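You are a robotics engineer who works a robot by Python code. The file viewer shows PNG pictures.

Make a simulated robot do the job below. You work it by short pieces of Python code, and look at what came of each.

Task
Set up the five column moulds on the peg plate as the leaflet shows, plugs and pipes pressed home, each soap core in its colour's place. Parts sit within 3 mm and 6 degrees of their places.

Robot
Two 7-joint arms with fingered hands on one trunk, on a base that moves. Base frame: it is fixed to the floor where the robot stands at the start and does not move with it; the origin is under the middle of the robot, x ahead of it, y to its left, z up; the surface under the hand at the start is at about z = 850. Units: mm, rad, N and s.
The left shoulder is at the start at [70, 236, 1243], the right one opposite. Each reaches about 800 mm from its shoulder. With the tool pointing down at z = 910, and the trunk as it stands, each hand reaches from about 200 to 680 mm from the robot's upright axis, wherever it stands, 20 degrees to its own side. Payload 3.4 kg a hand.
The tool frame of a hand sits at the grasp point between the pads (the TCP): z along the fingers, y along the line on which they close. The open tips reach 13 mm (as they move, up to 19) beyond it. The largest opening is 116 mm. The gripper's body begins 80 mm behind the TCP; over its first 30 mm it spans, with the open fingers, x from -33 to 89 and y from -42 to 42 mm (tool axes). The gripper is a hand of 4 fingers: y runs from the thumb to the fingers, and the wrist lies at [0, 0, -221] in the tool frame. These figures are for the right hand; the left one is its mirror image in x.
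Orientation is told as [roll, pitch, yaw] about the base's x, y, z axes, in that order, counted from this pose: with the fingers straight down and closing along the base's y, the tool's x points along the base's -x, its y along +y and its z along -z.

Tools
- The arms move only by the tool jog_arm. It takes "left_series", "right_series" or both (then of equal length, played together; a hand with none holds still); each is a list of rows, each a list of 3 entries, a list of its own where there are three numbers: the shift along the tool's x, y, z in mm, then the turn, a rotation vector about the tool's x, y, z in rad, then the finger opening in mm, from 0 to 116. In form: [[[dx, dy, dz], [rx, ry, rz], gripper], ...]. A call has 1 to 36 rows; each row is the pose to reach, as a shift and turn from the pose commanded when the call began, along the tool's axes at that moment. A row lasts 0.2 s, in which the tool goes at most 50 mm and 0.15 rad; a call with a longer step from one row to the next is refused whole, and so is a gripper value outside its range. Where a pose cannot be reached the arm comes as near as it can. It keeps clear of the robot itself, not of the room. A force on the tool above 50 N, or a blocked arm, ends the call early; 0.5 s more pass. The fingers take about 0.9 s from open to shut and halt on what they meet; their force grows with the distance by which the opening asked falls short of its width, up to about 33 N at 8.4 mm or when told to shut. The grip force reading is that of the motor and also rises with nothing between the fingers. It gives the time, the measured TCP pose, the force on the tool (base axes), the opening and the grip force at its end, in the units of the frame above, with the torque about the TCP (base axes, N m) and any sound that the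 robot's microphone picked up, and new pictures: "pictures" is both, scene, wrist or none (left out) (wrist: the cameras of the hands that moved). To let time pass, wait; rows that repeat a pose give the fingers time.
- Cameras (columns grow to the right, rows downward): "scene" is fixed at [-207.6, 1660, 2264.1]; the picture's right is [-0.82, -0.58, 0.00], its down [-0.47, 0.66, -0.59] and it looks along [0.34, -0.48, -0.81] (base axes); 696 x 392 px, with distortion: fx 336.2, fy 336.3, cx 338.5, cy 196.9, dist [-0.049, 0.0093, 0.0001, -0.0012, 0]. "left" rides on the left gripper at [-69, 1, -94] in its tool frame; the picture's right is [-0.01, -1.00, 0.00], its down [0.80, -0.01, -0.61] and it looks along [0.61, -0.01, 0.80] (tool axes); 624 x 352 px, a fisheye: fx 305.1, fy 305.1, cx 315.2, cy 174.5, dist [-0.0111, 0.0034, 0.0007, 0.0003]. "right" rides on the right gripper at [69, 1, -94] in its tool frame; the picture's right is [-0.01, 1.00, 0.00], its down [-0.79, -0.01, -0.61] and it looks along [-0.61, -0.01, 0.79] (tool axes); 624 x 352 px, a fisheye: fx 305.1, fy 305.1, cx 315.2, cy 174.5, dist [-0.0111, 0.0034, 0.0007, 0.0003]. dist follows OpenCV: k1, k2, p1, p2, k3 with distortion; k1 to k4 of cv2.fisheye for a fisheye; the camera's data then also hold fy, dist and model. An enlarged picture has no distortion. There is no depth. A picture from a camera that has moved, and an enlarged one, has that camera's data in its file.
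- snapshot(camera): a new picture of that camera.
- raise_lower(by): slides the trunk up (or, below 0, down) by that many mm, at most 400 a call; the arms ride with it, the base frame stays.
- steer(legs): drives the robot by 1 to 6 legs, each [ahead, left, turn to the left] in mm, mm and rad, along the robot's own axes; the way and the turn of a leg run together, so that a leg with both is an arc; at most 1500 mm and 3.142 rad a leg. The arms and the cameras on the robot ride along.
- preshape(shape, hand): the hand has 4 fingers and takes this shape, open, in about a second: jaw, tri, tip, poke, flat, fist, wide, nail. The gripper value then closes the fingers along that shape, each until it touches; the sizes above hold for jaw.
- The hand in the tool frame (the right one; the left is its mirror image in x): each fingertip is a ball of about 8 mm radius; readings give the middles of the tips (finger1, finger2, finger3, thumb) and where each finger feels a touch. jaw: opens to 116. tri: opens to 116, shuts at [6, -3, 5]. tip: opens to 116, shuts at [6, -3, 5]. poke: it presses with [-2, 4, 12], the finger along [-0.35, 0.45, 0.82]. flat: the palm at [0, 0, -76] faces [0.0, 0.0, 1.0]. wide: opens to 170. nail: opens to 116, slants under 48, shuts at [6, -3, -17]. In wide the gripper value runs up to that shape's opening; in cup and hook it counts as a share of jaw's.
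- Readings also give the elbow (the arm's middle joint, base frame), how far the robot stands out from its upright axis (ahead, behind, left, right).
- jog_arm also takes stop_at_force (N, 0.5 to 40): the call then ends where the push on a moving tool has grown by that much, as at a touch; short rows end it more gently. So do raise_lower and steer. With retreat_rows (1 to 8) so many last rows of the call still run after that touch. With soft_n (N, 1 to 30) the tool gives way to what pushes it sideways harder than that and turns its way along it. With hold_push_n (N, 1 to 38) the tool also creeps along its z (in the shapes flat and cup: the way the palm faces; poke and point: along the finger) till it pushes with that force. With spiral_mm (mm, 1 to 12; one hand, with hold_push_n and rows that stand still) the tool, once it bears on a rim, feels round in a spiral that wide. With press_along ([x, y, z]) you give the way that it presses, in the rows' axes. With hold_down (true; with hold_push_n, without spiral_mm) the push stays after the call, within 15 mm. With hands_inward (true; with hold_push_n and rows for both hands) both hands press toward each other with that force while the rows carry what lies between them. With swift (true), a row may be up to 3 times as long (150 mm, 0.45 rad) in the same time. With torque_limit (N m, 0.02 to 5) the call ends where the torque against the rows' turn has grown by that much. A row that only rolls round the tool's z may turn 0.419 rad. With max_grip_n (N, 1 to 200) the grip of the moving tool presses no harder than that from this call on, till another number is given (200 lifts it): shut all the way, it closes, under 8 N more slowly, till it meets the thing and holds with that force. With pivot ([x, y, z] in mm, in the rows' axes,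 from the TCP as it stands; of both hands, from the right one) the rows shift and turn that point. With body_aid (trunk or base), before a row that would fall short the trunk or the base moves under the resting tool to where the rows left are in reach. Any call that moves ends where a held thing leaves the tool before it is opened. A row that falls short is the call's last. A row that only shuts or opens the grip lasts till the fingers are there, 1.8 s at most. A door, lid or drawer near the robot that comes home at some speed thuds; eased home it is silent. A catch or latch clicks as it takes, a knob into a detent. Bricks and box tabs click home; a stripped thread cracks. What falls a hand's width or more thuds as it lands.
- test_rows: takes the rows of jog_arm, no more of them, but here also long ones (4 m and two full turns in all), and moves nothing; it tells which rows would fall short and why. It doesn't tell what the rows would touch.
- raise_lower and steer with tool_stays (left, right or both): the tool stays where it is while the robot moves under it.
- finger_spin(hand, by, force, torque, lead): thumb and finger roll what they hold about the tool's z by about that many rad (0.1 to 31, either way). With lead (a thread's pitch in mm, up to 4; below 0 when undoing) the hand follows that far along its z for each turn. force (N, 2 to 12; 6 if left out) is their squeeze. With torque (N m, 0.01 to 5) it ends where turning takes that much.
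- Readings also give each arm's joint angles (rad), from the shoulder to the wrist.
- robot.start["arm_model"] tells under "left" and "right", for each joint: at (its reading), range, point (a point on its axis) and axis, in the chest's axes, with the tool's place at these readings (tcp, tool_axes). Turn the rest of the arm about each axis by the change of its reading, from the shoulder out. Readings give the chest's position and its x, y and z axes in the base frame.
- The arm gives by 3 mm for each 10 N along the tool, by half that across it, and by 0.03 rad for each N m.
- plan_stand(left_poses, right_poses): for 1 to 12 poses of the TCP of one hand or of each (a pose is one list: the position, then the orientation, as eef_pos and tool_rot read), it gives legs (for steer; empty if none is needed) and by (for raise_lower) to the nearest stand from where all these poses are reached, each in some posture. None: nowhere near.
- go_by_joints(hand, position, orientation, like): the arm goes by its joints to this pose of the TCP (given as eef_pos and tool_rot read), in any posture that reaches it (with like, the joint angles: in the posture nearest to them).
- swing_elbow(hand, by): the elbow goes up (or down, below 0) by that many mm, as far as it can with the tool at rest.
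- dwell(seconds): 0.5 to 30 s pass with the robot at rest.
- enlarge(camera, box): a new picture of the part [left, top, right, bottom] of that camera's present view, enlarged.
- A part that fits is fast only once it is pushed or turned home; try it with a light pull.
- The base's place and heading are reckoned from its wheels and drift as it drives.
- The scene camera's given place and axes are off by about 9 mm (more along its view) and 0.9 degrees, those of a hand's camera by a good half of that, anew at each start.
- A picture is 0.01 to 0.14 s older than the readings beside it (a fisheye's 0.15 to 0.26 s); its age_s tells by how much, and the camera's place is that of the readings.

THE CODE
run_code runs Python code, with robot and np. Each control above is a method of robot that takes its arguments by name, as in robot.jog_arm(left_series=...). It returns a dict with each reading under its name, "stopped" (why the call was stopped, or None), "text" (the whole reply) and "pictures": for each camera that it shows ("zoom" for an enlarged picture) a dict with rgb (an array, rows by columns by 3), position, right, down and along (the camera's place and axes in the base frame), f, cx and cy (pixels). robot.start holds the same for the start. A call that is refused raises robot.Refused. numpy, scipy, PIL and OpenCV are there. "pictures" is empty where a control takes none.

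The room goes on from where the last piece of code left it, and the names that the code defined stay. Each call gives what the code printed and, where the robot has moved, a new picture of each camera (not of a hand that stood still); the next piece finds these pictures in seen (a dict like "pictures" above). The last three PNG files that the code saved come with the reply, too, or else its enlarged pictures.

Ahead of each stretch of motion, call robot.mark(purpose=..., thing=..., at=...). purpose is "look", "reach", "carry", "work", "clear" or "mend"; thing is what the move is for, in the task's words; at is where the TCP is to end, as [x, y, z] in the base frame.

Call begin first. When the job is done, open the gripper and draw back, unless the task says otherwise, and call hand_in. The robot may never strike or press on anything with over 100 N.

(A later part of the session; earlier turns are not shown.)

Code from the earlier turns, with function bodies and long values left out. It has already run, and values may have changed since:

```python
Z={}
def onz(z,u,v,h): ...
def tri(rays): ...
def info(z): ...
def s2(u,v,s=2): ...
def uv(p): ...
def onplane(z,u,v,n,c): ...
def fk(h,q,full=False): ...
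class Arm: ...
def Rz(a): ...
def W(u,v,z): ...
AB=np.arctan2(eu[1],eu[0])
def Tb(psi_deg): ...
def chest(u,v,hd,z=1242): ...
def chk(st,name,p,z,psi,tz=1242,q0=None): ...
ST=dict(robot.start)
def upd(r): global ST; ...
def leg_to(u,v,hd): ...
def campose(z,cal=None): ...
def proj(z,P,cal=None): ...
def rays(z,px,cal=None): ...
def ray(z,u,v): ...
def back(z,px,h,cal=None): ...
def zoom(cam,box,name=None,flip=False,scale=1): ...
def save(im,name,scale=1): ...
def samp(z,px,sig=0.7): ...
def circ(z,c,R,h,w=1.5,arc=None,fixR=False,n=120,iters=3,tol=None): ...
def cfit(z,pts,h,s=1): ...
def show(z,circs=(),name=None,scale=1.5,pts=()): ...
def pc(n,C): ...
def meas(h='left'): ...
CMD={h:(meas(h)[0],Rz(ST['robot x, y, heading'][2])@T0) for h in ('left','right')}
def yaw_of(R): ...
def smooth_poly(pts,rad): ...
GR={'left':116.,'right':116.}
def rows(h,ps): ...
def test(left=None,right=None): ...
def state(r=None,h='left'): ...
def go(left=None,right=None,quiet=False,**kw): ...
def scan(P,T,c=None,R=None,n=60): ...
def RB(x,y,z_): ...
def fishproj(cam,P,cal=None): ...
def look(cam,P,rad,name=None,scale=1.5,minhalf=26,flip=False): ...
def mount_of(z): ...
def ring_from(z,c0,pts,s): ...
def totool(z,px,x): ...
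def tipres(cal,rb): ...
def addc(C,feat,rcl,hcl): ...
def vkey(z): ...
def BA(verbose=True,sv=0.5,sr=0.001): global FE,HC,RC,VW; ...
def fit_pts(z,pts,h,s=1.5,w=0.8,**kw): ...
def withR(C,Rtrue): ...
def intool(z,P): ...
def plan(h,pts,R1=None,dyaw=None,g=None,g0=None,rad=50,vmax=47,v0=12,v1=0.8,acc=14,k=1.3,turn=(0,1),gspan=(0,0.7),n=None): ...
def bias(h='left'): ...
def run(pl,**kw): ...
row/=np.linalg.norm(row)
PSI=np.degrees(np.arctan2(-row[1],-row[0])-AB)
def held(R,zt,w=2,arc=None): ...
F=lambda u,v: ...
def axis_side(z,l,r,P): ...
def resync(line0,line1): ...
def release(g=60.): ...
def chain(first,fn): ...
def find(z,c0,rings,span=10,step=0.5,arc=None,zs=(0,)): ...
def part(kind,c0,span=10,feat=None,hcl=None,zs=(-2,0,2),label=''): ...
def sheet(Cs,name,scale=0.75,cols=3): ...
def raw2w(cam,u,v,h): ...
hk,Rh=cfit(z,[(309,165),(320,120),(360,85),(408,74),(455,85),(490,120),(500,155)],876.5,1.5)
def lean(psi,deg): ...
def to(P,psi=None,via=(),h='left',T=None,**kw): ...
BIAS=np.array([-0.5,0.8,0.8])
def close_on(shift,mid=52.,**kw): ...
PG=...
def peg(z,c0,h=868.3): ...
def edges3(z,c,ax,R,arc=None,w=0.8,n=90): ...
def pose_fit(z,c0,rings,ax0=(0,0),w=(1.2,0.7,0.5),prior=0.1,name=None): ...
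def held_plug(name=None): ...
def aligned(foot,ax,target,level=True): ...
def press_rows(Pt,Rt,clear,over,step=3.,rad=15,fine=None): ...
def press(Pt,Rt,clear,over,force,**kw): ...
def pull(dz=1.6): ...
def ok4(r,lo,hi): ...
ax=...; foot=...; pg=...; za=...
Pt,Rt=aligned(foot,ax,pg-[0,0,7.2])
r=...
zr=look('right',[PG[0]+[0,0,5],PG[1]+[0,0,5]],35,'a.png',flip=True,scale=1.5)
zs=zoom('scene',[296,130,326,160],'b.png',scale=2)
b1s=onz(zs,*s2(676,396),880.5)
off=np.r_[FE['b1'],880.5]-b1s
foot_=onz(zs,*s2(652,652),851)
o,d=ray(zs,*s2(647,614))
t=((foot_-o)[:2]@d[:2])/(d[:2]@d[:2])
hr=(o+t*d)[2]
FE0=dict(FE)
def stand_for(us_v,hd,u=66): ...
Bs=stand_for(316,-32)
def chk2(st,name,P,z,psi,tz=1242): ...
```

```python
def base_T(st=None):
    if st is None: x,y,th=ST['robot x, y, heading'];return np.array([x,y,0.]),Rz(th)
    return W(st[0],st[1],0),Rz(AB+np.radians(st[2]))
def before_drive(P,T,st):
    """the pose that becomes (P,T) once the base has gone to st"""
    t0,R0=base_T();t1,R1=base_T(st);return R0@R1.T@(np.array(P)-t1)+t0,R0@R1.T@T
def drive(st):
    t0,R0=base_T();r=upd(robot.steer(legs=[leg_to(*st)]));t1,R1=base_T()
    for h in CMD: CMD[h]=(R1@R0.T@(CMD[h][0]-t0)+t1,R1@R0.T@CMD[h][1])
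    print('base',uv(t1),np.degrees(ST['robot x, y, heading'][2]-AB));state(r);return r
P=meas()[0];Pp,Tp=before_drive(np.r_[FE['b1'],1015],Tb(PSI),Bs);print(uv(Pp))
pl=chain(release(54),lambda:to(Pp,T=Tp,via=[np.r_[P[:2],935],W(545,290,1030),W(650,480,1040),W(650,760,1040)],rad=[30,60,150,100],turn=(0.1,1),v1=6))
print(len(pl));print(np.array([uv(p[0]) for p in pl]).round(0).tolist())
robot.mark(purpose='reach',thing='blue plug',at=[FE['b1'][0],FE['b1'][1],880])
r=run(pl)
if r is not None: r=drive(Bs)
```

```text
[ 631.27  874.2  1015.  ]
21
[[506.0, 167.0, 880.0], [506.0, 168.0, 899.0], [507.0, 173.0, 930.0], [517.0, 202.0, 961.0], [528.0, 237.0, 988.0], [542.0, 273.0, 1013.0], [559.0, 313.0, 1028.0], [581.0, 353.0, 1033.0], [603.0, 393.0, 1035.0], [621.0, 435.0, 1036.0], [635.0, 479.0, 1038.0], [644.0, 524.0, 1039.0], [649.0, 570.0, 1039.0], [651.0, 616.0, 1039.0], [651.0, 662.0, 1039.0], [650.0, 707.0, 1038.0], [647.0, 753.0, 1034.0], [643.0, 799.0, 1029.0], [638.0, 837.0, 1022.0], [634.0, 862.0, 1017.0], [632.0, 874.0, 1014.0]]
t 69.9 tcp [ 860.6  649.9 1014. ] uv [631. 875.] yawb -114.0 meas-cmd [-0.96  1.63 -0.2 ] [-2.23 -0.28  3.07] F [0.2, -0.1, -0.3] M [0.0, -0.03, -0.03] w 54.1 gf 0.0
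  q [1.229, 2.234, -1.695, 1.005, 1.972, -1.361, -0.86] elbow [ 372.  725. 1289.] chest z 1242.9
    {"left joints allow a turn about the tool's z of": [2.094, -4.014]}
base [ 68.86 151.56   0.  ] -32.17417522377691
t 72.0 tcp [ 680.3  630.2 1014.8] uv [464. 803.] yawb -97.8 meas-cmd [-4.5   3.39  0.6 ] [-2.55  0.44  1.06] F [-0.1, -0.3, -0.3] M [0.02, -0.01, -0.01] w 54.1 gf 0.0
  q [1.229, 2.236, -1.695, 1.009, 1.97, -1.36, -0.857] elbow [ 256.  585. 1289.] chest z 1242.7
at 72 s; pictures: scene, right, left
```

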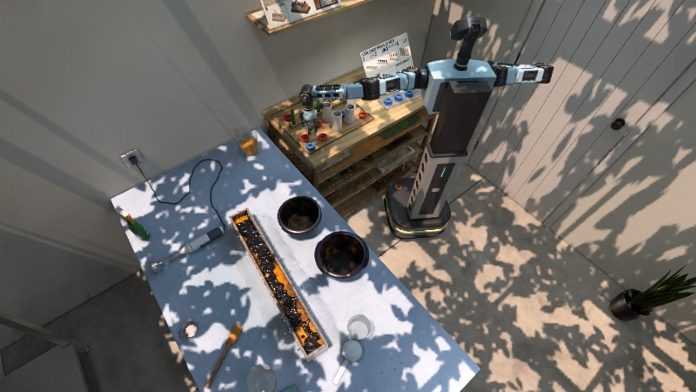

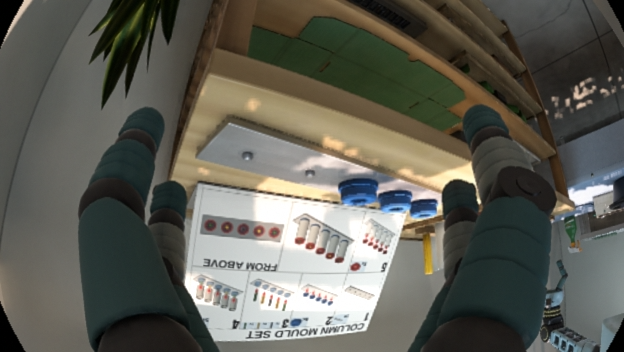

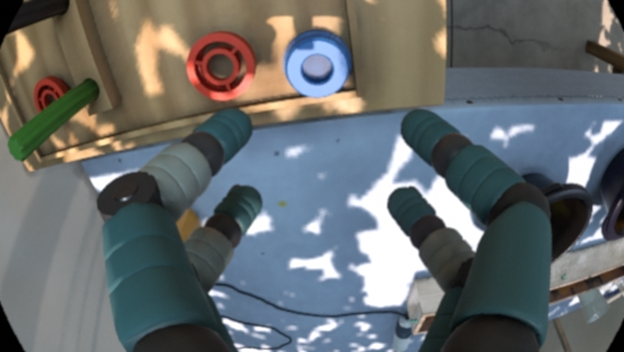

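```python
print(ST['robot x, y, heading'],ST['chest position'],ST['chest axes'])
CMD['left']=(meas()[0]-BIAS,CMD['left'][1])
Cs=[part('plug',raw2w('left',317,66,880.5),5,label='b1'),part('cap',raw2w('left',221,66,874),5,label='r3'),part('cap',raw2w('left',50,93,874),6,label='r5')]
print('before: b1',FE['b1'],'r3',FE0['r3'],'r5',FE['r5'])
sheet(Cs,'a.png',scale=0.7)
```

```text
[110.5, 124.5, -0.861] [107.7, 125.9, 1242.7] [[0.6519, -0.7583, -0.0009], [0.7583, 0.6519, 0.0], [0.0006, -0.0007, 1.0]]
b1 at given height [682.32 629.45 880.5 ] uv [466.3 802.7] | by radius [682.08 628.9  882.41] rms 0.03 frac 0.84
r3 at given height [753.21 593.85 874.  ] uv [544.5 789.6] | by radius [752.35 593.6  876.02] rms 0.05 frac 0.97
r5 at given height [944.77 511.92 874.  ] uv [751.7 767.8] | by radius [950.59 510.88 869.28] rms 0.16 frac 0.40
before: b1 [680.38 631.95] r3 [750.45 596.81] r5 [947.47 518.39]
at 72 s; pictures: a.png
```

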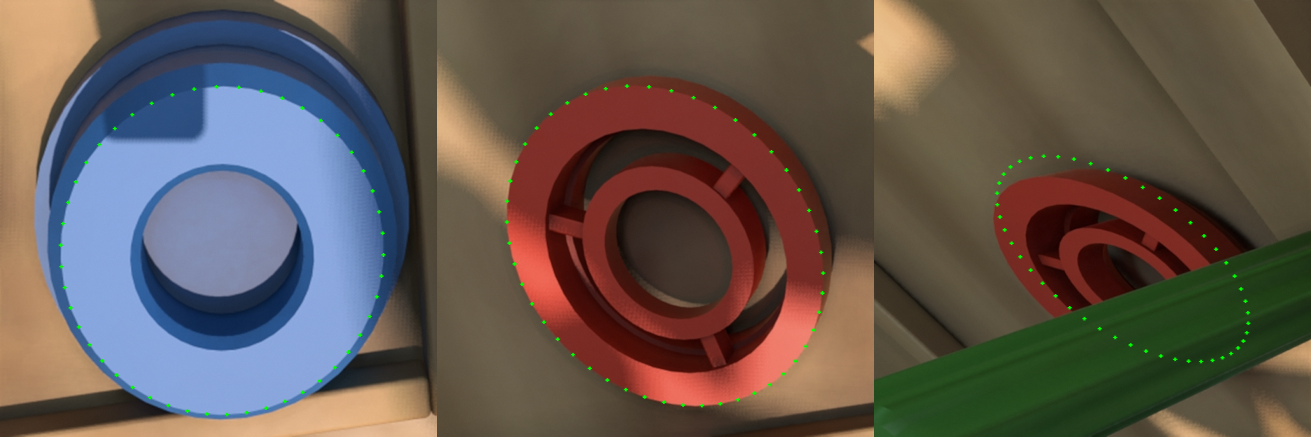

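```python
DR=np.array([2.1,-2.8,0])
tgt=np.r_[682.2,629.2,879.8]
r=run(to(tgt,via=[tgt+[0,0,70]],v1=0.8))
C=part('plug',np.r_[tgt[:2],881],3,label='b1');it=intool(C['z'],C['cR']);print(it)
```

```text
t 73.7 tcp [682.3 630.  880.3] uv [466. 803.] yawb -97.8 meas-cmd [-0.4  1.6  1.3] [-3.46  0.86  1.06] F [-0.4, 0.4, -0.1] M [0.01, -0.03, 0.01] w 54.1 gf 0.0
  q [1.609, 2.086, -2.203, 0.831, 1.993, -1.129, -0.92] elbow [ 285.  586. 1221.] chest z 1243.2
    {"left joints allow a turn about the tool's z of": [2.094, -4.189]}
b1 at given height [682.99 627.8  881.  ] uv [467.4 801.3] | by radius [683.31 628.62 879.84] rms 0.06 frac 0.93
[0.66 0.17 0.75]
at 74 s; pictures: scene, left, 137_zoom.png
```

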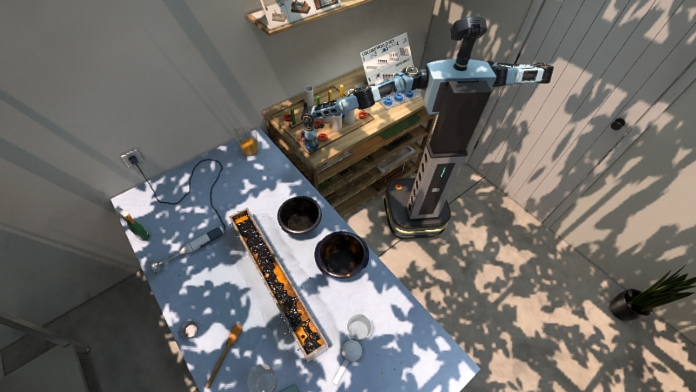

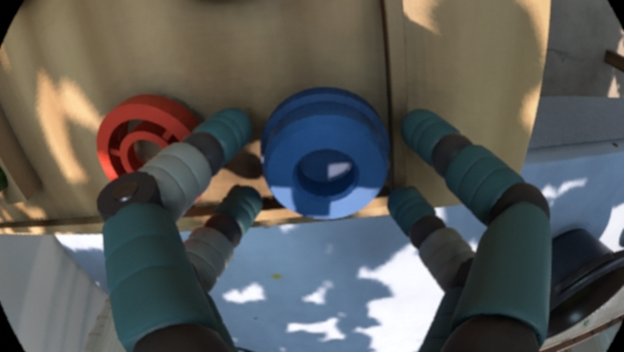

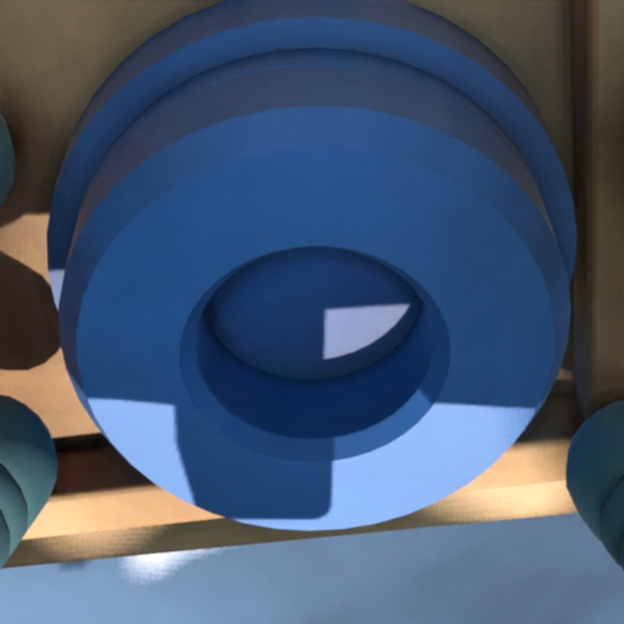

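```python
r=close_on([1.0,0,1.0],mid=48.)
def carry_plug(i,via,rad,zstop=912):
    global za,zr,pg,foot,ax
    stop=np.r_[(PGn[i]+37*row)[:2],zstop]
    pl=to(stop,psi=PSI,via=via,rad=rad,turn=(0.2,0.9))
    print(len(pl));print(np.array([uv(p[0]) for p in pl]).round(0).tolist())
    robot.mark(purpose='carry',thing='blue plug',at=[PGn[i][0],PGn[i][1],881])
    r=run(pl)
    if r is None: return
    za=look('left',PGn[i],15);pg=peg(za,find(za,np.r_[PGn[i][:2],868.3],[(3.1,0),(3.75,-0.3),(6,-7.2),(6.2,-4.3)],9,0.3));show(za,[(pg,3.1),(pg-[0,0,7.2],6.0)],'a.png',1)
    zr=look('right',[PGn[i]+[0,0,5],meas()[0]-[0,0,10]],35,'b.png',flip=True,scale=1.5)
    foot,ax=held_plug('c.png');print(pg-foot)
if ok4(r,27,36):
    PGn=PG+DR
    P=CMD['left'][0]+BIAS
    carry_plug(4,[np.r_[P[:2],1035],W(590,520,1040),W(560,220,1025),W(490,-20,960)],[60,140,120,70])
```

```text
t 75.2 tcp [683.2 631.4 877.5] uv [467. 805.] yawb -97.8 meas-cmd [ 0.08  2.1  -0.5 ] [-3.46  0.86  1.06] F [-0.4, 0.0, 0.0] M [-0.04, -0.02, -0.02] w 32.9 gf 23.4
  q [1.627, 2.079, -2.22, 0.812, 1.997, -1.129, -0.929] elbow [ 286.  587. 1219.] chest z 1243.2
    {'left_touch': [[-16.2, 17.2, 4.1], [15.7, 16.7, 4.2], [16.5, -19.2, 2.9], [-17.1, -18.3, 2.2]], "left joints allow a turn about the tool's z of": [2.094, -4.189]}
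28
[[467.0, 803.0, 896.0], [467.0, 803.0, 928.0], [467.0, 803.0, 972.0], [472.0, 792.0, 1016.0], [488.0, 755.0, 1035.0], [506.0, 713.0, 1036.0], [525.0, 670.0, 1037.0], [543.0, 628.0, 1037.0], [558.0, 585.0, 1037.0], [569.0, 540.0, 1037.0], [576.0, 495.0, 1036.0], [579.0, 449.0, 1035.0], [579.0, 403.0, 1033.0], [574.0, 357.0, 1031.0], [570.0, 311.0, 1028.0], [563.0, 266.0, 1024.0], [556.0, 221.0, 1018.0], [546.0, 177.0, 1010.0], [535.0, 133.0, 1000.0], [523.0, 90.0, 989.0], [511.0, 47.0, 978.0], [499.0, 5.0, 965.0], [489.0, -38.0, 951.0], [480.0, -79.0, 934.0], [474.0, -110.0, 921.0], [471.0, -128.0, 914.0], [470.0, -133.0, 912.0], [470.0, -134.0, 911.0]]
t 82.4 tcp [ 411.9 -266.2  911.7] uv [ 472. -133.] yawb -97.8 meas-cmd [2.54 0.77 0.5 ] [-0.66 -0.98 -1.98] F [0.2, 0.9, -1.2] M [0.01, 0.0, 0.0] w 31.6 gf 23.2
  q [1.091, 0.059, -1.237, 1.204, 1.012, -1.648, 1.466] elbow [ 456.  175. 1124.] chest z 1243.6
    {'left_touch': [[-16.8, 16.7, 3.3], [15.4, 16.5, 4.6], [16.6, -19.9, 3.9], [-16.7, -18.3, 4.1]], "left joints allow a turn about the tool's z of": [4.538, -1.92]}
peg top [ 391.39 -298.33  868.3 ]
  shoulder (array([ 391.44, -298.02,  864.  ]), 'R 6.02 rms 0.03 frac 0.82')
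  foot (array([ 391.49, -298.29,  861.1 ]), 'R 6.10 rms 0.03 frac 1.00')
centre [ 409.79 -266.7   915.35] tilt deg [-0.09  0.24] inliers 0.93
  in tool [-0.75 -0.98 -2.81] foot [ 409.82 -266.79  891.8 ]
[-18.43 -31.54 -23.5 ]
at 82 s; pictures: scene, left, a.png, b.png, c.png
```

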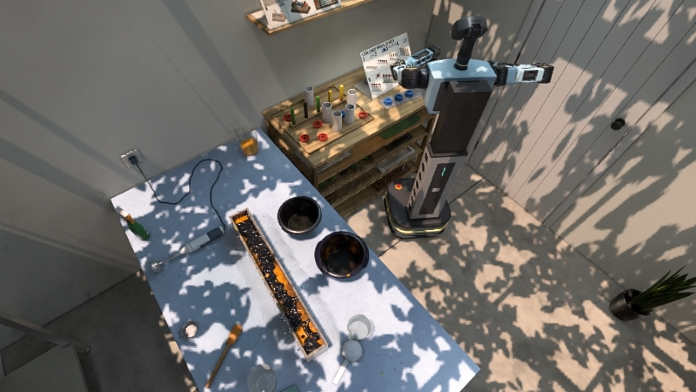

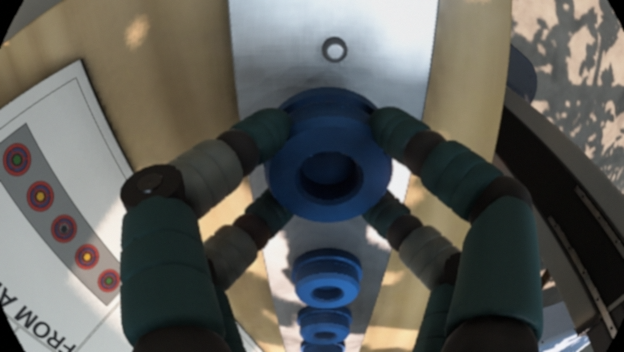

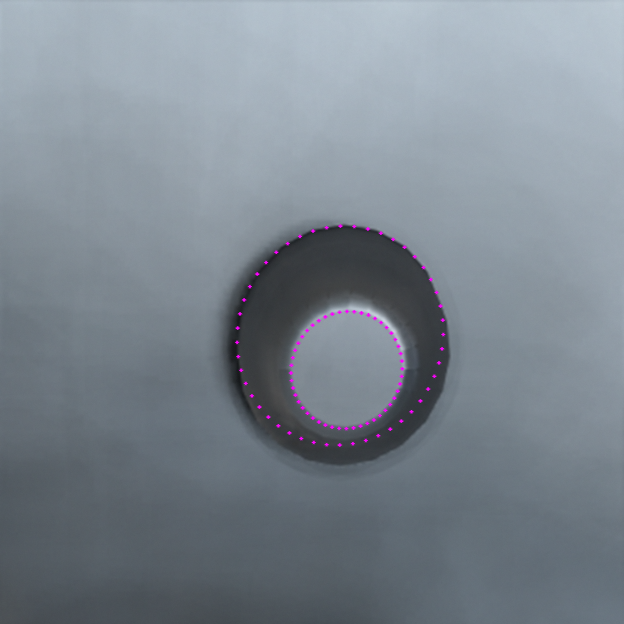

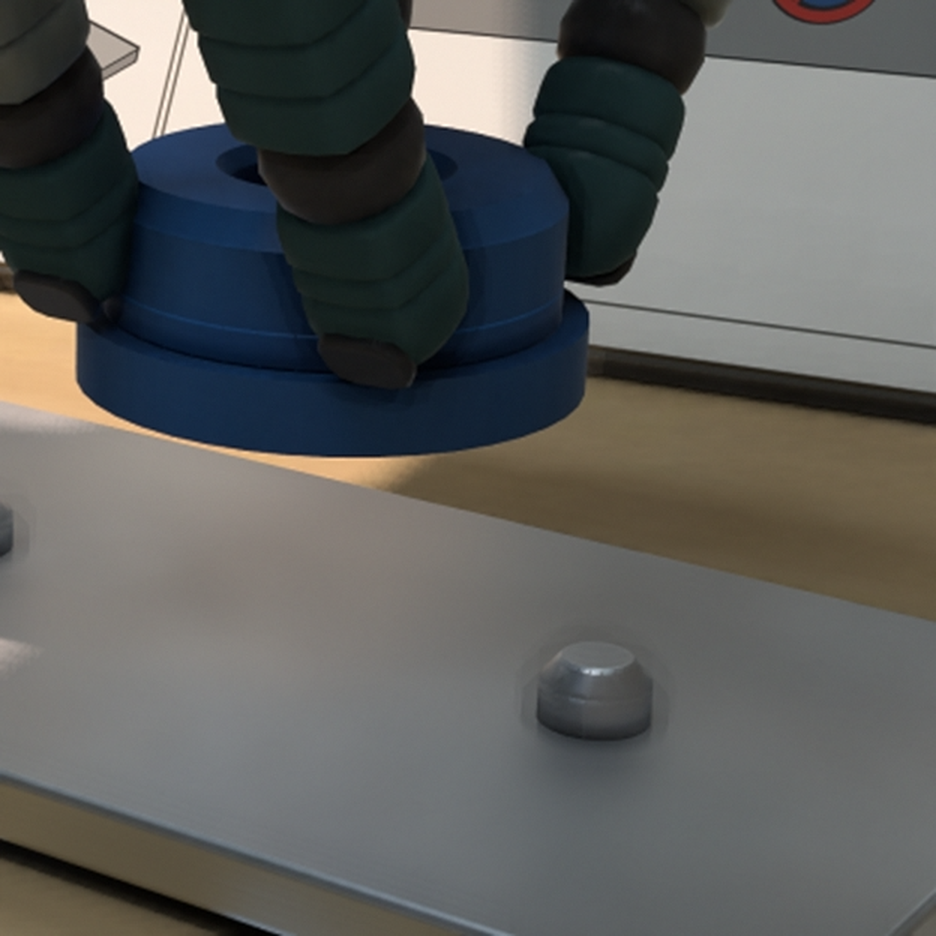

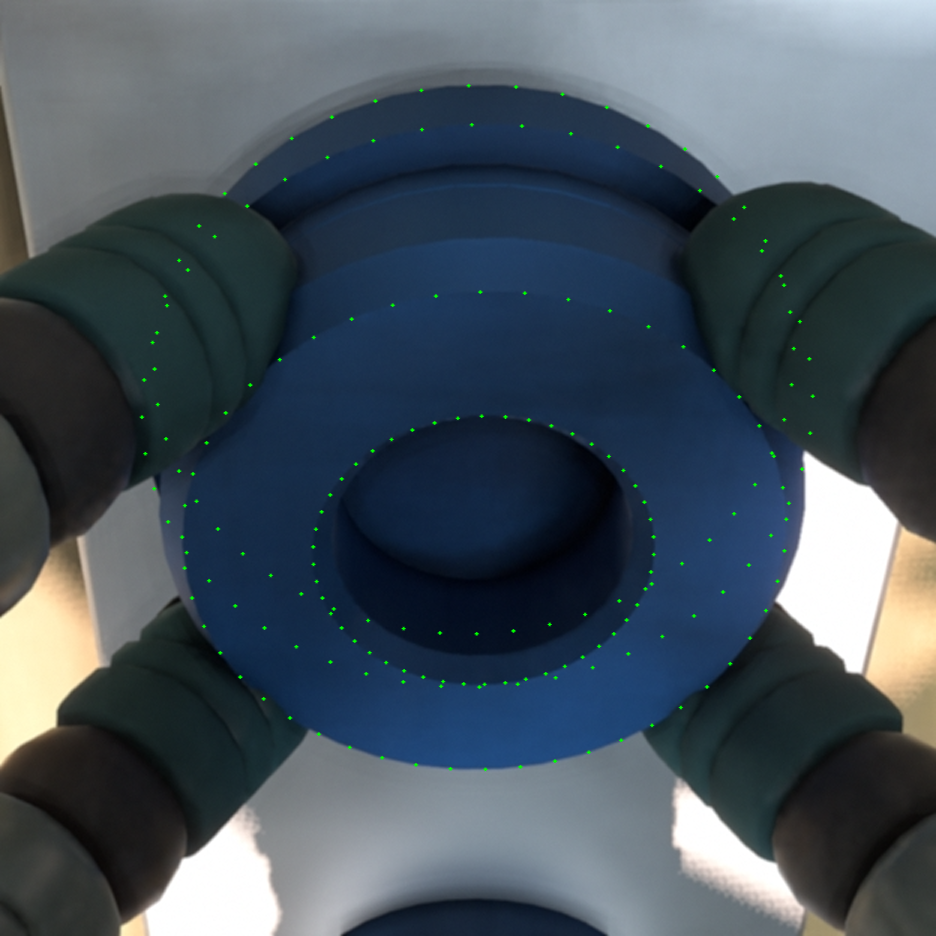

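```python
def seat_plug(i):
    global r
    Pt,Rt=aligned(foot,ax,pg-[0,0,7.2]);PGn[i]=pg
    r=press(Pt,Rt,clear=12,over=9,force=15)
    if not r.get('heard'): return False
    robot.mark(purpose='work',thing='blue plug',at=meas()[0].tolist());r=pull(1.9)
    look('right',[PGn[i]+[0,0,5]],45,'a.png',flip=True,scale=1.2)
    return r['left_mean force'][2]<-1.5
C=part('plug',np.r_[PGn[2][:2],884.6],8,label='plug 3 now')
if seat_plug(4):
    P=meas()[0];b5=np.r_[FE['b5'],881]+DR
    pl=chain(release(52),lambda:to(np.r_[b5[:2],1012],psi=-13,via=[np.r_[P[:2],935],W(500,30,985),W(575,280,1040),W(586,455,1042)],rad=[30,100,100,40],turn=(0.15,0.95)))
    print(len(pl));print(np.array([uv(p[0]) for p in pl]).round(0).tolist())
    robot.mark(purpose='reach',thing='blue plug',at=[b5[0],b5[1],879])
    r=run(pl)
```

```text
plug 3 now at given height [ 462.48 -142.24  884.6 ] uv [483.9   0.5] | by radius [ 462.15 -143.05  885.11] rms 0.04 frac 0.95
t 86.5 tcp [ 392.7 -298.8  881.2] uv [ 463. -170.] yawb -97.8 meas-cmd [ 1.74 -0.21  9.7 ] [-5.61 -4.31 -1.98] F [-0.5, -0.7, 1.6] M [-0.02, -0.04, -0.01] w 32.0 gf 32.9
  q [1.091, -0.127, -1.257, 0.902, 0.969, -1.541, 1.386] elbow [ 417.  135. 1130.] chest z 1243.4
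  STOP stopped in row 16 (left hand): the force on the tool changed by as much as was asked; the commanded pose now lies on the row's line, as far along as the tool got {'left_touch': [[-15.7, 16.9, 4.3], [16.7, 17.0, 3.4], [15.9, -18.3, 2.2], [-16.6, -18.1, 3.2]], "left joints allow a turn about the tool's z of": [4.363, -1.745], 'heard': 'snap', 'stopped in row 16 (left hand)': "the force on the tool changed by as much as was asked; the commanded pose now lies on the row's line, as far along as the tool got"}
  seat expected 881.2992641130886 got 881.2 heard snap
pull: mean force [-0.8, -3.51, -2.25] rose 0.2 None
21
[[462.0, -170.0, 882.0], [462.0, -170.0, 900.0], [465.0, -162.0, 929.0], [473.0, -124.0, 946.0], [480.0, -81.0, 956.0], [489.0, -38.0, 967.0], [498.0, 4.0, 978.0], [508.0, 47.0, 988.0], [519.0, 90.0, 997.0], [531.0, 132.0, 1007.0], [544.0, 174.0, 1016.0], [556.0, 217.0, 1025.0], [566.0, 260.0, 1032.0], [574.0, 304.0, 1037.0], [580.0, 348.0, 1040.0], [583.0, 393.0, 1041.0], [586.0, 437.0, 1039.0], [587.0, 467.0, 1026.0], [588.0, 481.0, 1016.0], [588.0, 485.0, 1012.0], [588.0, 486.0, 1011.0]]
t 94.4 tcp [ 706.2  292.  1011.2] uv [589. 487.] yawb -13.1 meas-cmd [0.96 1.01 0.  ] [-3.97 -2.3   0.34] F [1.3, 0.3, -0.7] M [0.01, -0.03, -0.06] w 51.7 gf 0.1
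  q [0.892, 2.119, -1.216, 1.922, 1.815, -1.225, 1.726] elbow [ 310.  570. 1325.] chest z 1245.2
    {"left joints allow a turn about the tool's z of": [4.712, -1.222]}
at 94 s; pictures: scene, left, a.png
```

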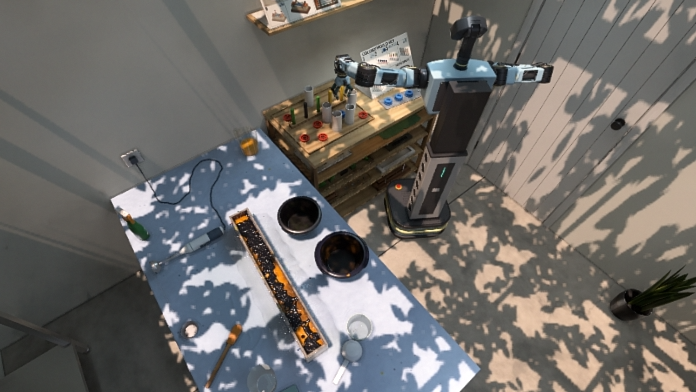

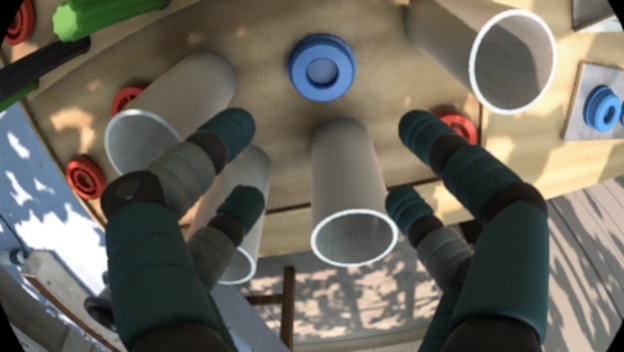

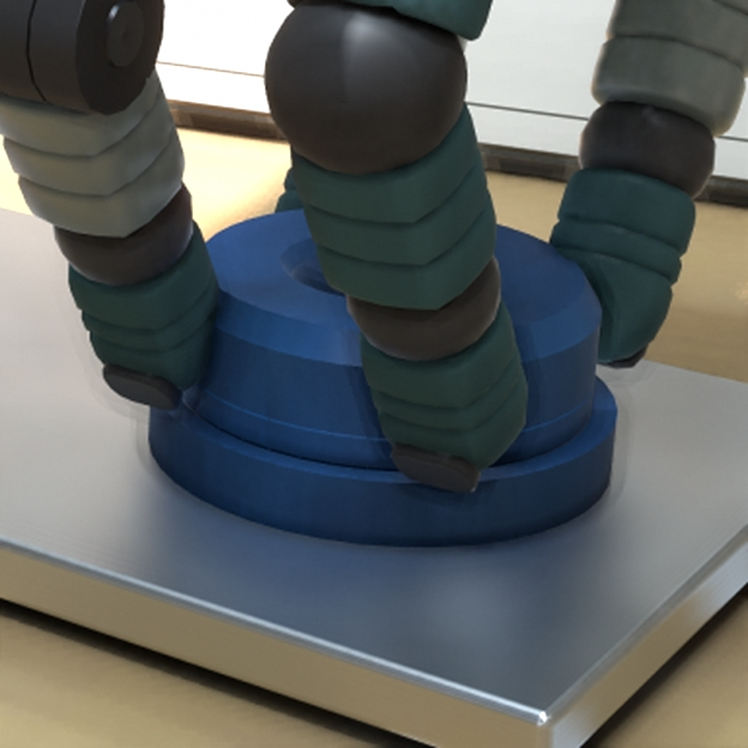

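```python
Cs=[part('plug',raw2w('left',322,72,880.5),5,label='b5'),part('pipe',raw2w('left',513,62,977),5,label='p1'),part('pipe',raw2w('left',354,237,977),6,label='p2'),part('pipe',raw2w('left',146,146,977),7,label='p4'),part('plug',np.r_[PGn[0][:2],884.6],8,label='plug1')]
sheet(Cs,'a.png',cols=5,scale=0.5)
NOW={k:C['c0'] for k,C in zip(('b5','p1','p2','p4'),Cs)}
for k in ('b5','p1','p4'): print(k,NOW[k][:2]-FE[k])
dr=np.mean([NOW[k][:2]-FE[k] for k in ('b5','p1','p4')],0);dr=np.r_[dr,0]
z=Z['l5_y'];hy1=cfit(z,[(765,305),(790,315),(808,335),(815,355),(805,372)],875.5,1.5);hy2=cfit(z,[(410,318),(428,308),(460,313),(495,338),(508,362),(492,377)],875.5,1.5)
hg1=cfit(Z['l5_g'],[(272,195),(283,150),(320,115),(367,103),(415,115),(445,148),(451,178),(283,230)],875.5,1.5)
print('holes',uv(hy2[0]),hy2[1],uv(hy1[0]),hy1[1],uv(hk),uv(hg1[0]),hg1[1])
y1top=tri([ray(Z['l5_y'],*s2(372,620,1.5)),ray(Z['l4_y'],*s2(455,614,1.5))]);print('y1 top',uv(y1top[0]),y1top[1])
def boxpts(lo,hi,n=7): 
    g=np.stack(np.meshgrid(*[np.linspace(a,b,n) for a,b in zip(lo,hi)]),-1).reshape(-1,3);return g
HANDPTS={'palm':boxpts((-33,-40,-110),(33,40,-80)),'box':boxpts((33,-13,-123),(47,13,-90)),'cam':boxpts((-96,-20,-125),(-33,20,-80)),
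 'knuckle':np.vstack([boxpts((sx*8,sy*38,-58),(sx*31,sy*60,-36),4) for sx in(-1,1) for sy in (-1,1)])}
def clear(tcp,T,obst):
    out={}
    for nm,(c,R,top) in obst.items():
        best=(99,'')
        for k,pp in HANDPTS.items():
            Q=tcp+pp@T.T;Q=Q[Q[:,2]<top+3]
            if len(Q): best=min(best,(round(float(np.linalg.norm(Q[:,:2]-c[:2],axis=1).min()-R),1),k))
        out[nm]=best
    return out
obst={k:(NOW[k],28.1,977) for k in ('p1','p2','p4')};obst['y1']=(y1top[0]+dr,11.1,985);obst['y2']=(hy2[0]+dr,11.1,985)
for psi in (-8,-13,-18,-23):
    for ln in (0,3,5): print(psi,ln,clear(np.r_[NOW['b5'][:2],879],lean(psi,ln),obst))
```

```text
b5 at given height [705.09 290.82 880.5 ] uv [587.9 485.9] | by radius [704.97 290.88 880.08] rms 0.03 frac 1.00
p1 at given height [696.69 188.63 977.  ] uv [610.  385.8] | by radius [696.42 188.36 976.53] rms 0.03 frac 1.00
p2 at given height [629.66 311.96 977.  ] uv [509.6 483.8] | by radius [629.27 312.09 976.65] rms 0.05 frac 0.97
p4 at given height [747.47 382.19 977.  ] uv [601.5 585.7] | by radius [747.33 383.1  976.05] rms 0.10 frac 0.69
plug1 at given height [532.75   8.86 884.6 ] uv [506.4 165.6] | by radius [532.51   8.59 884.37] rms 0.08 frac 0.95
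b5 [ 2.45 -3.77]
p1 [ 2.23 -3.29]
p4 [ 2.73 -3.22]
holes [687.64 407.85 875.5 ] 11.722286415692425 [685.85 499.91 875.5 ] 12.166279541155752 [680.89 684.5  876.5 ] [679.06 777.23 875.5 ] 12.0144996248598
y1 top [685.6  500.42 984.85] [0.09777435159106215, 0.09777435159075985]
-8 0 {'p1': (8.3, 'knuckle'), 'p2': (2.2, 'box'), 'p4': (13.3, 'knuckle'), 'y1': (-4.7, 'cam'), 'y2': (37.5, 'cam')}
-8 3 {'p1': (8.0, 'knuckle'), 'p2': (6.9, 'box'), 'p4': (12.9, 'knuckle'), 'y1': (-4.9, 'cam'), 'y2': (35.8, 'cam')}
-8 5 {'p1': (8.0, 'knuckle'), 'p2': (10.2, 'box'), 'p4': (12.7, 'knuckle'), 'y1': (-4.1, 'cam'), 'y2': (34.9, 'cam')}
-13 0 {'p1': (7.0, 'knuckle'), 'p2': (1.5, 'box'), 'p4': (12.2, 'knuckle'), 'y1': (3.3, 'cam'), 'y2': (30.8, 'cam')}
-13 3 {'p1': (6.0, 'knuckle'), 'p2': (6.2, 'box'), 'p4': (12.3, 'knuckle'), 'y1': (3.9, 'cam'), 'y2': (28.1, 'cam')}
-13 5 {'p1': (5.5, 'knuckle'), 'p2': (9.4, 'box'), 'p4': (12.2, 'knuckle'), 'y1': (3.4, 'cam'), 'y2': (26.4, 'cam')}
-18 0 {'p1': (7.2, 'knuckle'), 'p2': (1.8, 'box'), 'p4': (11.1, 'knuckle'), 'y1': (11.8, 'cam'), 'y2': (25.5, 'cam')}
-18 3 {'p1': (5.5, 'knuckle'), 'p2': (6.1, 'box'), 'p4': (11.1, 'knuckle'), 'y1': (11.6, 'cam'), 'y2': (21.6, 'cam')}
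-18 5 {'p1': (4.5, 'knuckle'), 'p2': (9.2, 'box'), 'p4': (11.0, 'knuckle'), 'y1': (11.5, 'cam'), 'y2': (19.0, 'cam')}
-23 0 {'p1': (8.8, 'knuckle'), 'p2': (3.0, 'box'), 'p4': (9.2, 'knuckle'), 'y1': (19.6, 'cam'), 'y2': (22.3, 'cam')}
-23 3 {'p1': (6.6, 'knuckle'), 'p2': (6.9, 'box'), 'p4': (9.1, 'knuckle'), 'y1': (19.5, 'cam'), 'y2': (17.3, 'cam')}
-23 5 {'p1': (5.2, 'knuckle'), 'p2': (9.6, 'box'), 'p4': (9.1, 'knuckle'), 'y1': (19.7, 'cam'), 'y2': (13.7, 'cam')}
at 94 s; pictures: a.png
```

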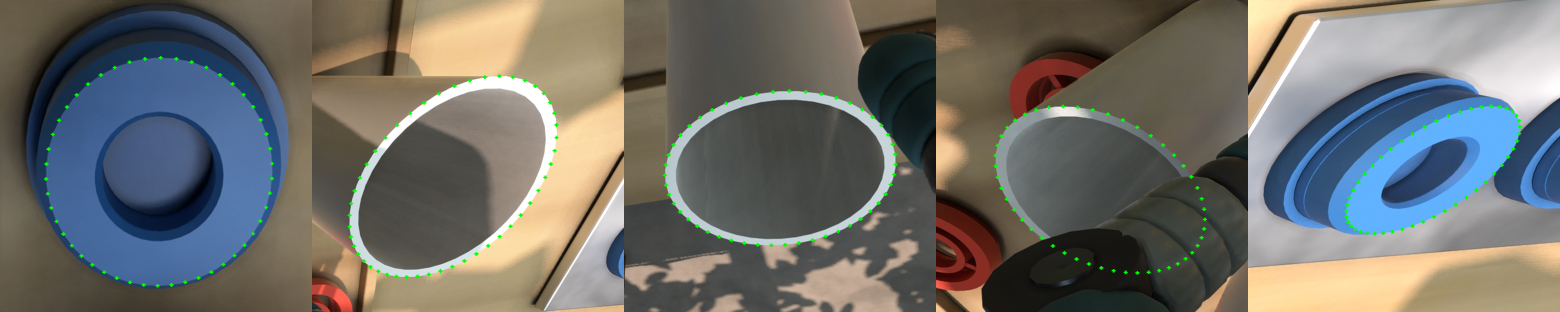

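```python
tgt=np.r_[NOW['b5'][:2],879.0]
r=run(to(tgt,T=lean(-21,3.5),via=[tgt+[0,0,75]],turn=(0,0.45),v1=0.8))
C=part('plug',np.r_[tgt[:2],881],3,label='b5');it=intool(C['z'],C['cR']);print(it)
```

```text
t 96.1 tcp [706.4 291.4 876.9] uv [589. 487.] yawb -21.1 meas-cmd [ 0.81  1.38 -1.3 ] [-1.02  1.    1.15] F [-0.7, 0.9, 0.2] M [0.0, -0.01, 0.02] w 51.7 gf 0.2
  q [0.757, 1.848, -1.419, 1.752, 1.695, -0.97, 1.641] elbow [ 367.  560. 1283.] chest z 1245.2
    {"left joints allow a turn about the tool's z of": [4.538, -1.222]}
b5 at given height [706.7  291.13 881.  ] uv [589.4 486.7] | by radius [705.34 292.09 879.14] rms 0.05 frac 0.94
[ 0.68  0.81 -1.45]
at 96 s; pictures: scene, left, 161_zoom.png
```

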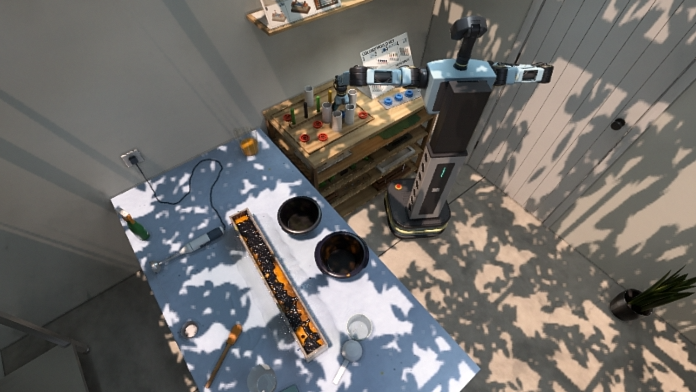

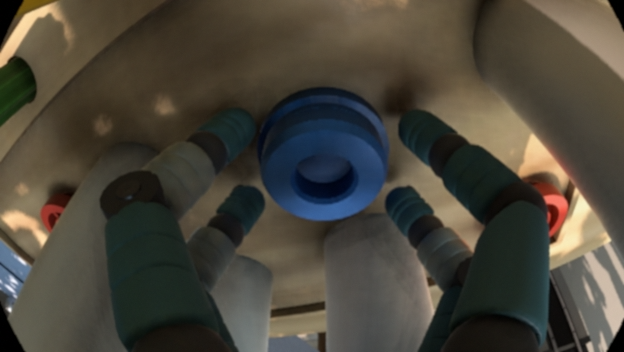

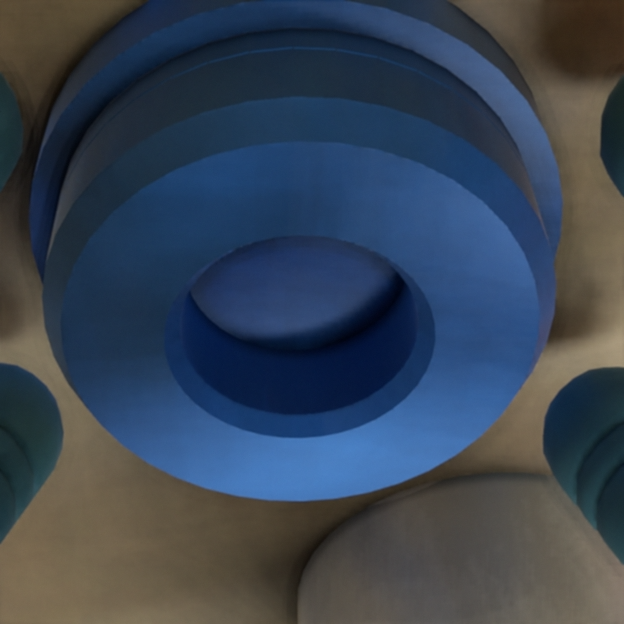

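```python
r=close_on([0.8,0.6,0.0],mid=47.)
if ok4(r,27,36):
    PGn[2]=[462.3,-142.6,868.3];PGn[3]=(PGn[2]+PGn[4])/2
    P=CMD['left'][0]+BIAS
    stop=np.r_[(PGn[3]+37*row)[:2],916]
    pl=to(stop,T=lean(PSI,2.5),via=[np.r_[P[:2],1040],W(570,280,1035),W(505,60,975)],rad=[40,100,70],turn=(0.22,0.92))
    print(len(pl));print(np.array([uv(p[0]) for p in pl]).round(0).tolist())
    robot.mark(purpose='carry',thing='blue plug',at=[PGn[3][0],PGn[3][1],881])
    r=run(pl);i=3
    za=look('left',PGn[i],15);pg=peg(za,find(za,np.r_[PGn[i][:2],868.3],[(3.1,0),(3.75,-0.3),(6,-7.2),(6.2,-4.3)],6,0.3));show(za,[(pg,3.1),(pg-[0,0,7.2],6.0)],'a.png',1)
    zr=look('right',[PGn[i]+[0,0,5],meas()[0]-[0,0,10]],35,'b.png',flip=True,scale=1.5)
    foot,ax=held_plug('c.png');print(pg-foot)
```

```text
t 98.1 tcp [705.2 292.3 876.7] uv [588. 487.] yawb -21.1 meas-cmd [-0.14  1.31 -1.55] [-1.02  1.    1.15] F [-0.2, -0.5, -0.1] M [0.0, 0.0, 0.01] w 30.6 gf 22.8
  q [0.757, 1.852, -1.421, 1.754, 1.696, -0.969, 1.639] elbow [ 369.  561. 1279.] chest z 1245.2
    {'left_touch': [[-15.6, 19.7, 4.9], [15.7, 19.6, 4.0], [14.5, -16.5, 3.2], [-17.7, -15.1, 3.9]], "left joints allow a turn about the tool's z of": [4.538, -1.396]}
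19
[[588.0, 486.0, 897.0], [588.0, 486.0, 930.0], [588.0, 486.0, 975.0], [588.0, 482.0, 1021.0], [584.0, 442.0, 1038.0], [580.0, 395.0, 1037.0], [576.0, 349.0, 1035.0], [570.0, 303.0, 1031.0], [561.0, 258.0, 1025.0], [551.0, 216.0, 1016.0], [540.0, 174.0, 1006.0], [527.0, 131.0, 994.0], [514.0, 88.0, 981.0], [503.0, 46.0, 964.0], [492.0, 6.0, 945.0], [484.0, -25.0, 928.0], [480.0, -42.0, 919.0], [479.0, -47.0, 916.0], [478.0, -49.0, 915.0]]
t 103.5 tcp [ 443.5 -186.5  915. ] uv [479. -47.] yawb -97.5 meas-cmd [ 0.69  1.15 -0.2 ] [-2.07 -2.53  1.85] F [-0.1, 0.3, 0.2] M [0.0, 0.02, 0.0] w 30.7 gf 23.3
  q [1.026, 0.351, -1.234, 1.587, 1.056, -1.735, 1.546] elbow [ 487.  252. 1116.] chest z 1243.4
    {'left_touch': [[-16.4, 18.7, 4.2], [15.7, 20.1, 3.9], [16.5, -17.6, 2.5], [-16.9, -16.2, 3.7]], "left joints allow a turn about the tool's z of": [4.538, -1.745]}
peg top [ 425.3  -222.47  868.3 ]
  shoulder (array([ 425.56, -221.97,  864.  ]), 'R 5.96 rms 0.04 frac 0.84')
  foot (array([ 425.51, -222.28,  861.1 ]), 'R 6.00 rms 0.03 frac 0.93')
centre [ 444.51 -187.75  918.75] tilt deg [ 0.16 -1.02] inliers 0.97
  in tool [-0.07  1.73 -4.43] foot [ 444.45 -187.33  895.21]
[-19.15 -35.13 -26.91]
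at 104 s; pictures: scene, left, a.png, b.png, c.png
```

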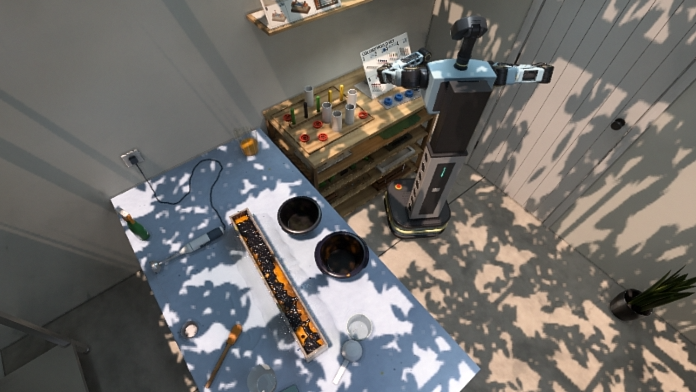

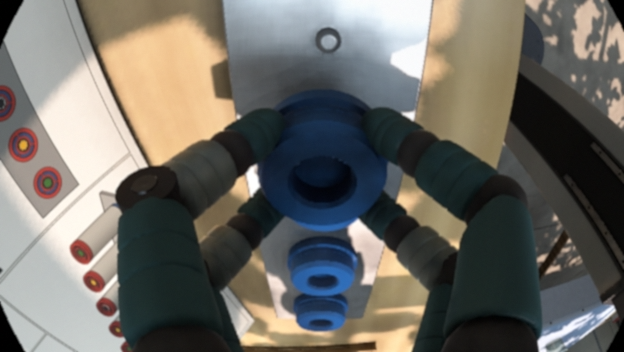

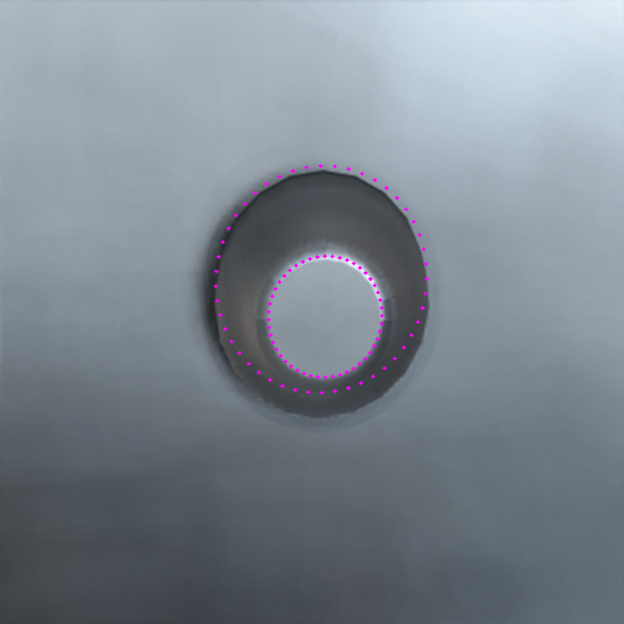

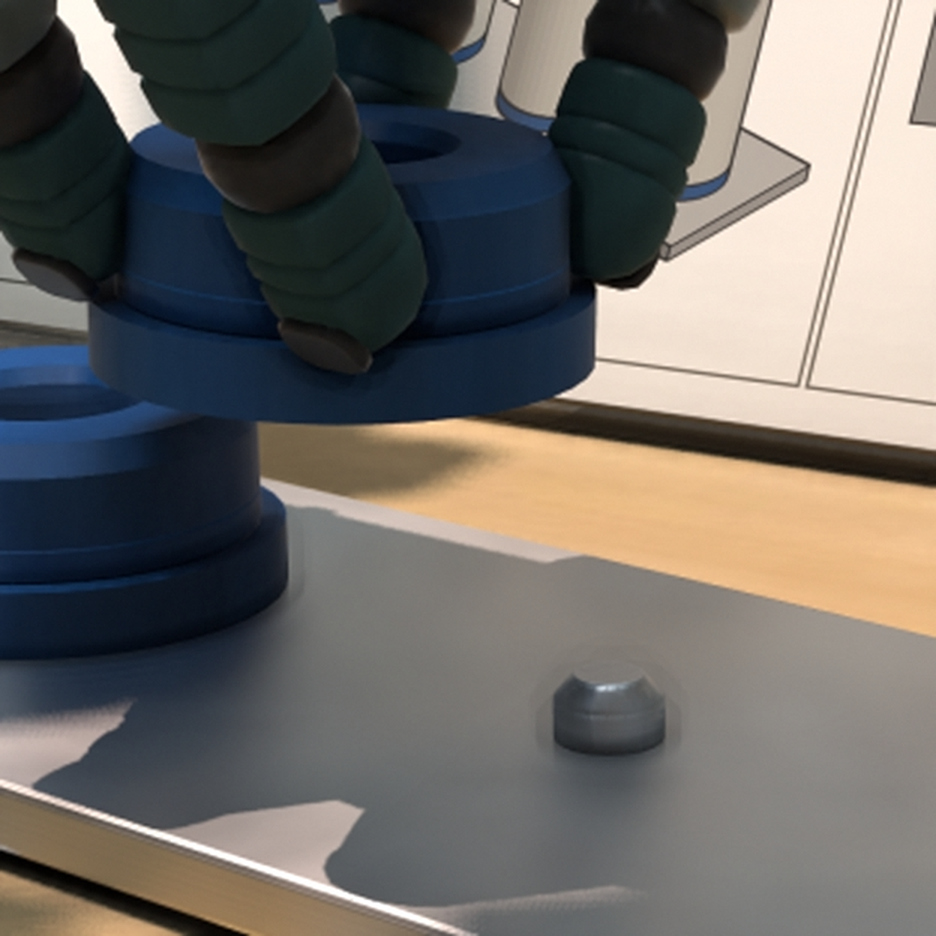

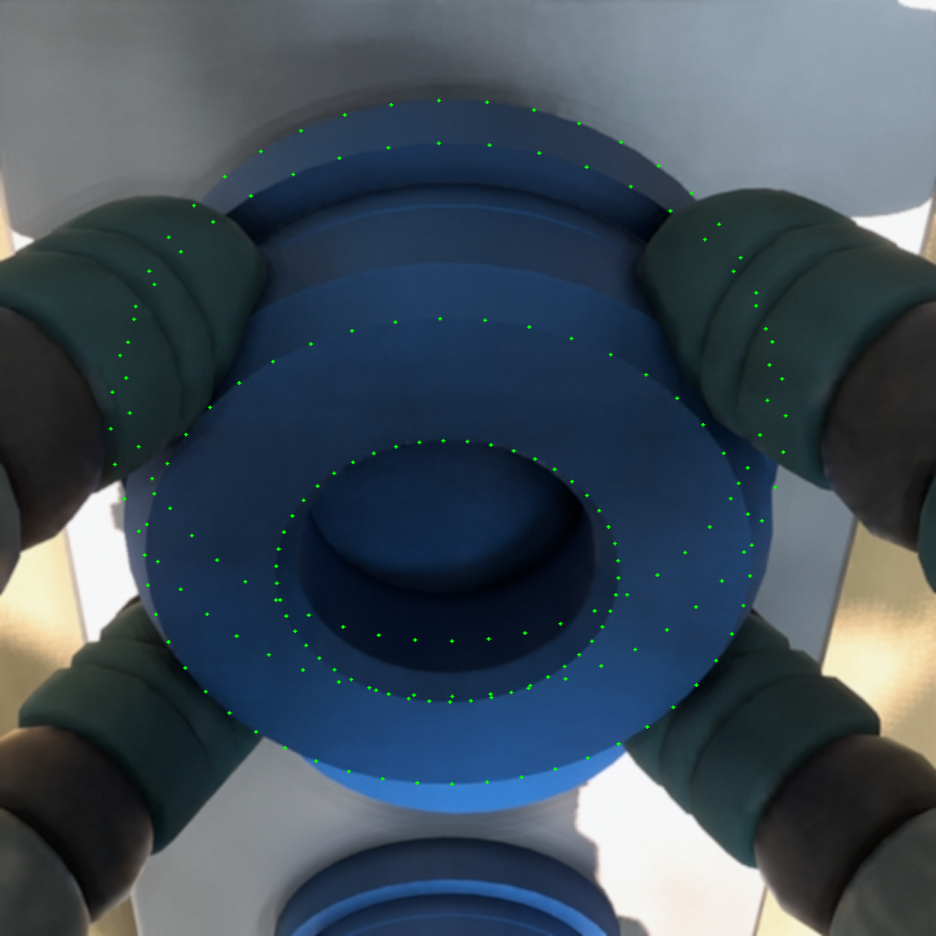

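```python
CORE0={'y2':hy2[0],'y1':hy1[0],'k':hk,'g1':hg1[0]};CORE0['g2']=(CORE0['y1']+CORE0['k'])/2
if seat_plug(3):
    P=meas()[0];c=CORE0['y2']+dr
    pl=chain(release(52),lambda:to(np.r_[c[:2]-6*Tb(-90)[:2,0],1025],psi=-90,via=[np.r_[P[:2],935],W(510,90,985),W(590,300,1040),W(675,390,1050)],rad=[30,90,80,30],turn=(0.15,0.95),g=116,gspan=(0.2,0.9)))
    print(len(pl));print(np.array([uv(p[0]) for p in pl]).round(0).tolist())
    robot.mark(purpose='reach',thing='yellow soap core',at=[c[0],c[1],974])
    r=run(pl)
    if r is not None:
        r=upd(robot.preshape(shape='tri',hand='left'));GR['left']=116.;print(r['left_shape'],r['left_fingertips'],r['left_grip_width'])
        save(robot.snapshot(camera='left')['pictures']['left']['rgb'],'b.png',2)
```

```text
t 107.7 tcp [ 424.4 -221.6  880.3] uv [471. -87.] yawb -97.7 meas-cmd [0.8  0.82 8.22] [-6.63 -0.36 -0.43] F [0.4, 2.2, 3.2] M [-0.05, -0.1, -0.1] w 30.9 gf 32.8
  q [1.019, 0.215, -1.293, 1.395, 1.0, -1.623, 1.52] elbow [ 464.  218. 1106.] chest z 1244.0
  STOP stopped in row 17 (left hand): the force on the tool changed by as much as was asked; the commanded pose now lies on the row's line, as far along as the tool got {'left_touch': [[-15.5, 20.7, 5.0], [15.8, 19.7, 3.2], [16.1, -17.5, 3.6], [-17.0, -16.3, 4.0]], "left joints allow a turn about the tool's z of": [4.538, -1.92], 'heard': 'snap', 'stopped in row 17 (left hand)': "the force on the tool changed by as much as was asked; the commanded pose now lies on the row's line, as far along as the tool got"}
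  seat expected 881.8766682201435 got 880.3 heard snap
pull: mean force [0.76, 2.28, -3.24] rose 0.2 None
18
[[470.0, -87.0, 882.0], [471.0, -87.0, 900.0], [473.0, -79.0, 930.0], [482.0, -41.0, 947.0], [491.0, 3.0, 960.0], [502.0, 46.0, 972.0], [514.0, 88.0, 983.0], [527.0, 130.0, 995.0], [542.0, 172.0, 1006.0], [558.0, 214.0, 1017.0], [575.0, 255.0, 1027.0], [596.0, 295.0, 1036.0], [622.0, 332.0, 1043.0], [652.0, 365.0, 1046.0], [676.0, 388.0, 1041.0], [688.0, 396.0, 1030.0], [691.0, 398.0, 1025.0], [692.0, 399.0, 1024.0]]
t 114.8 tcp [ 781.   178.6 1022.4] uv [694. 401.] yawb -90.1 meas-cmd [ 2.45  1.71 -1.8 ] [-1.82  1.19  0.25] F [-0.2, 0.1, 0.3] M [0.01, -0.01, 0.01] w 116.1 gf 0.1
  q [0.798, 1.595, -0.81, 1.573, 1.588, -1.555, 0.541] elbow [ 417.  535. 1248.] chest z 1244.3
    {"left joints allow a turn about the tool's z of": [3.491, -2.443]}
tri [[-19.2, 66.6, 4.5], [19.2, 66.1, 2.9], [18.7, -65.7, 4.9], [-19.3, -65.2, 5.2]] 116.1
at 116 s; pictures: scene, left, a.png, b.png
```

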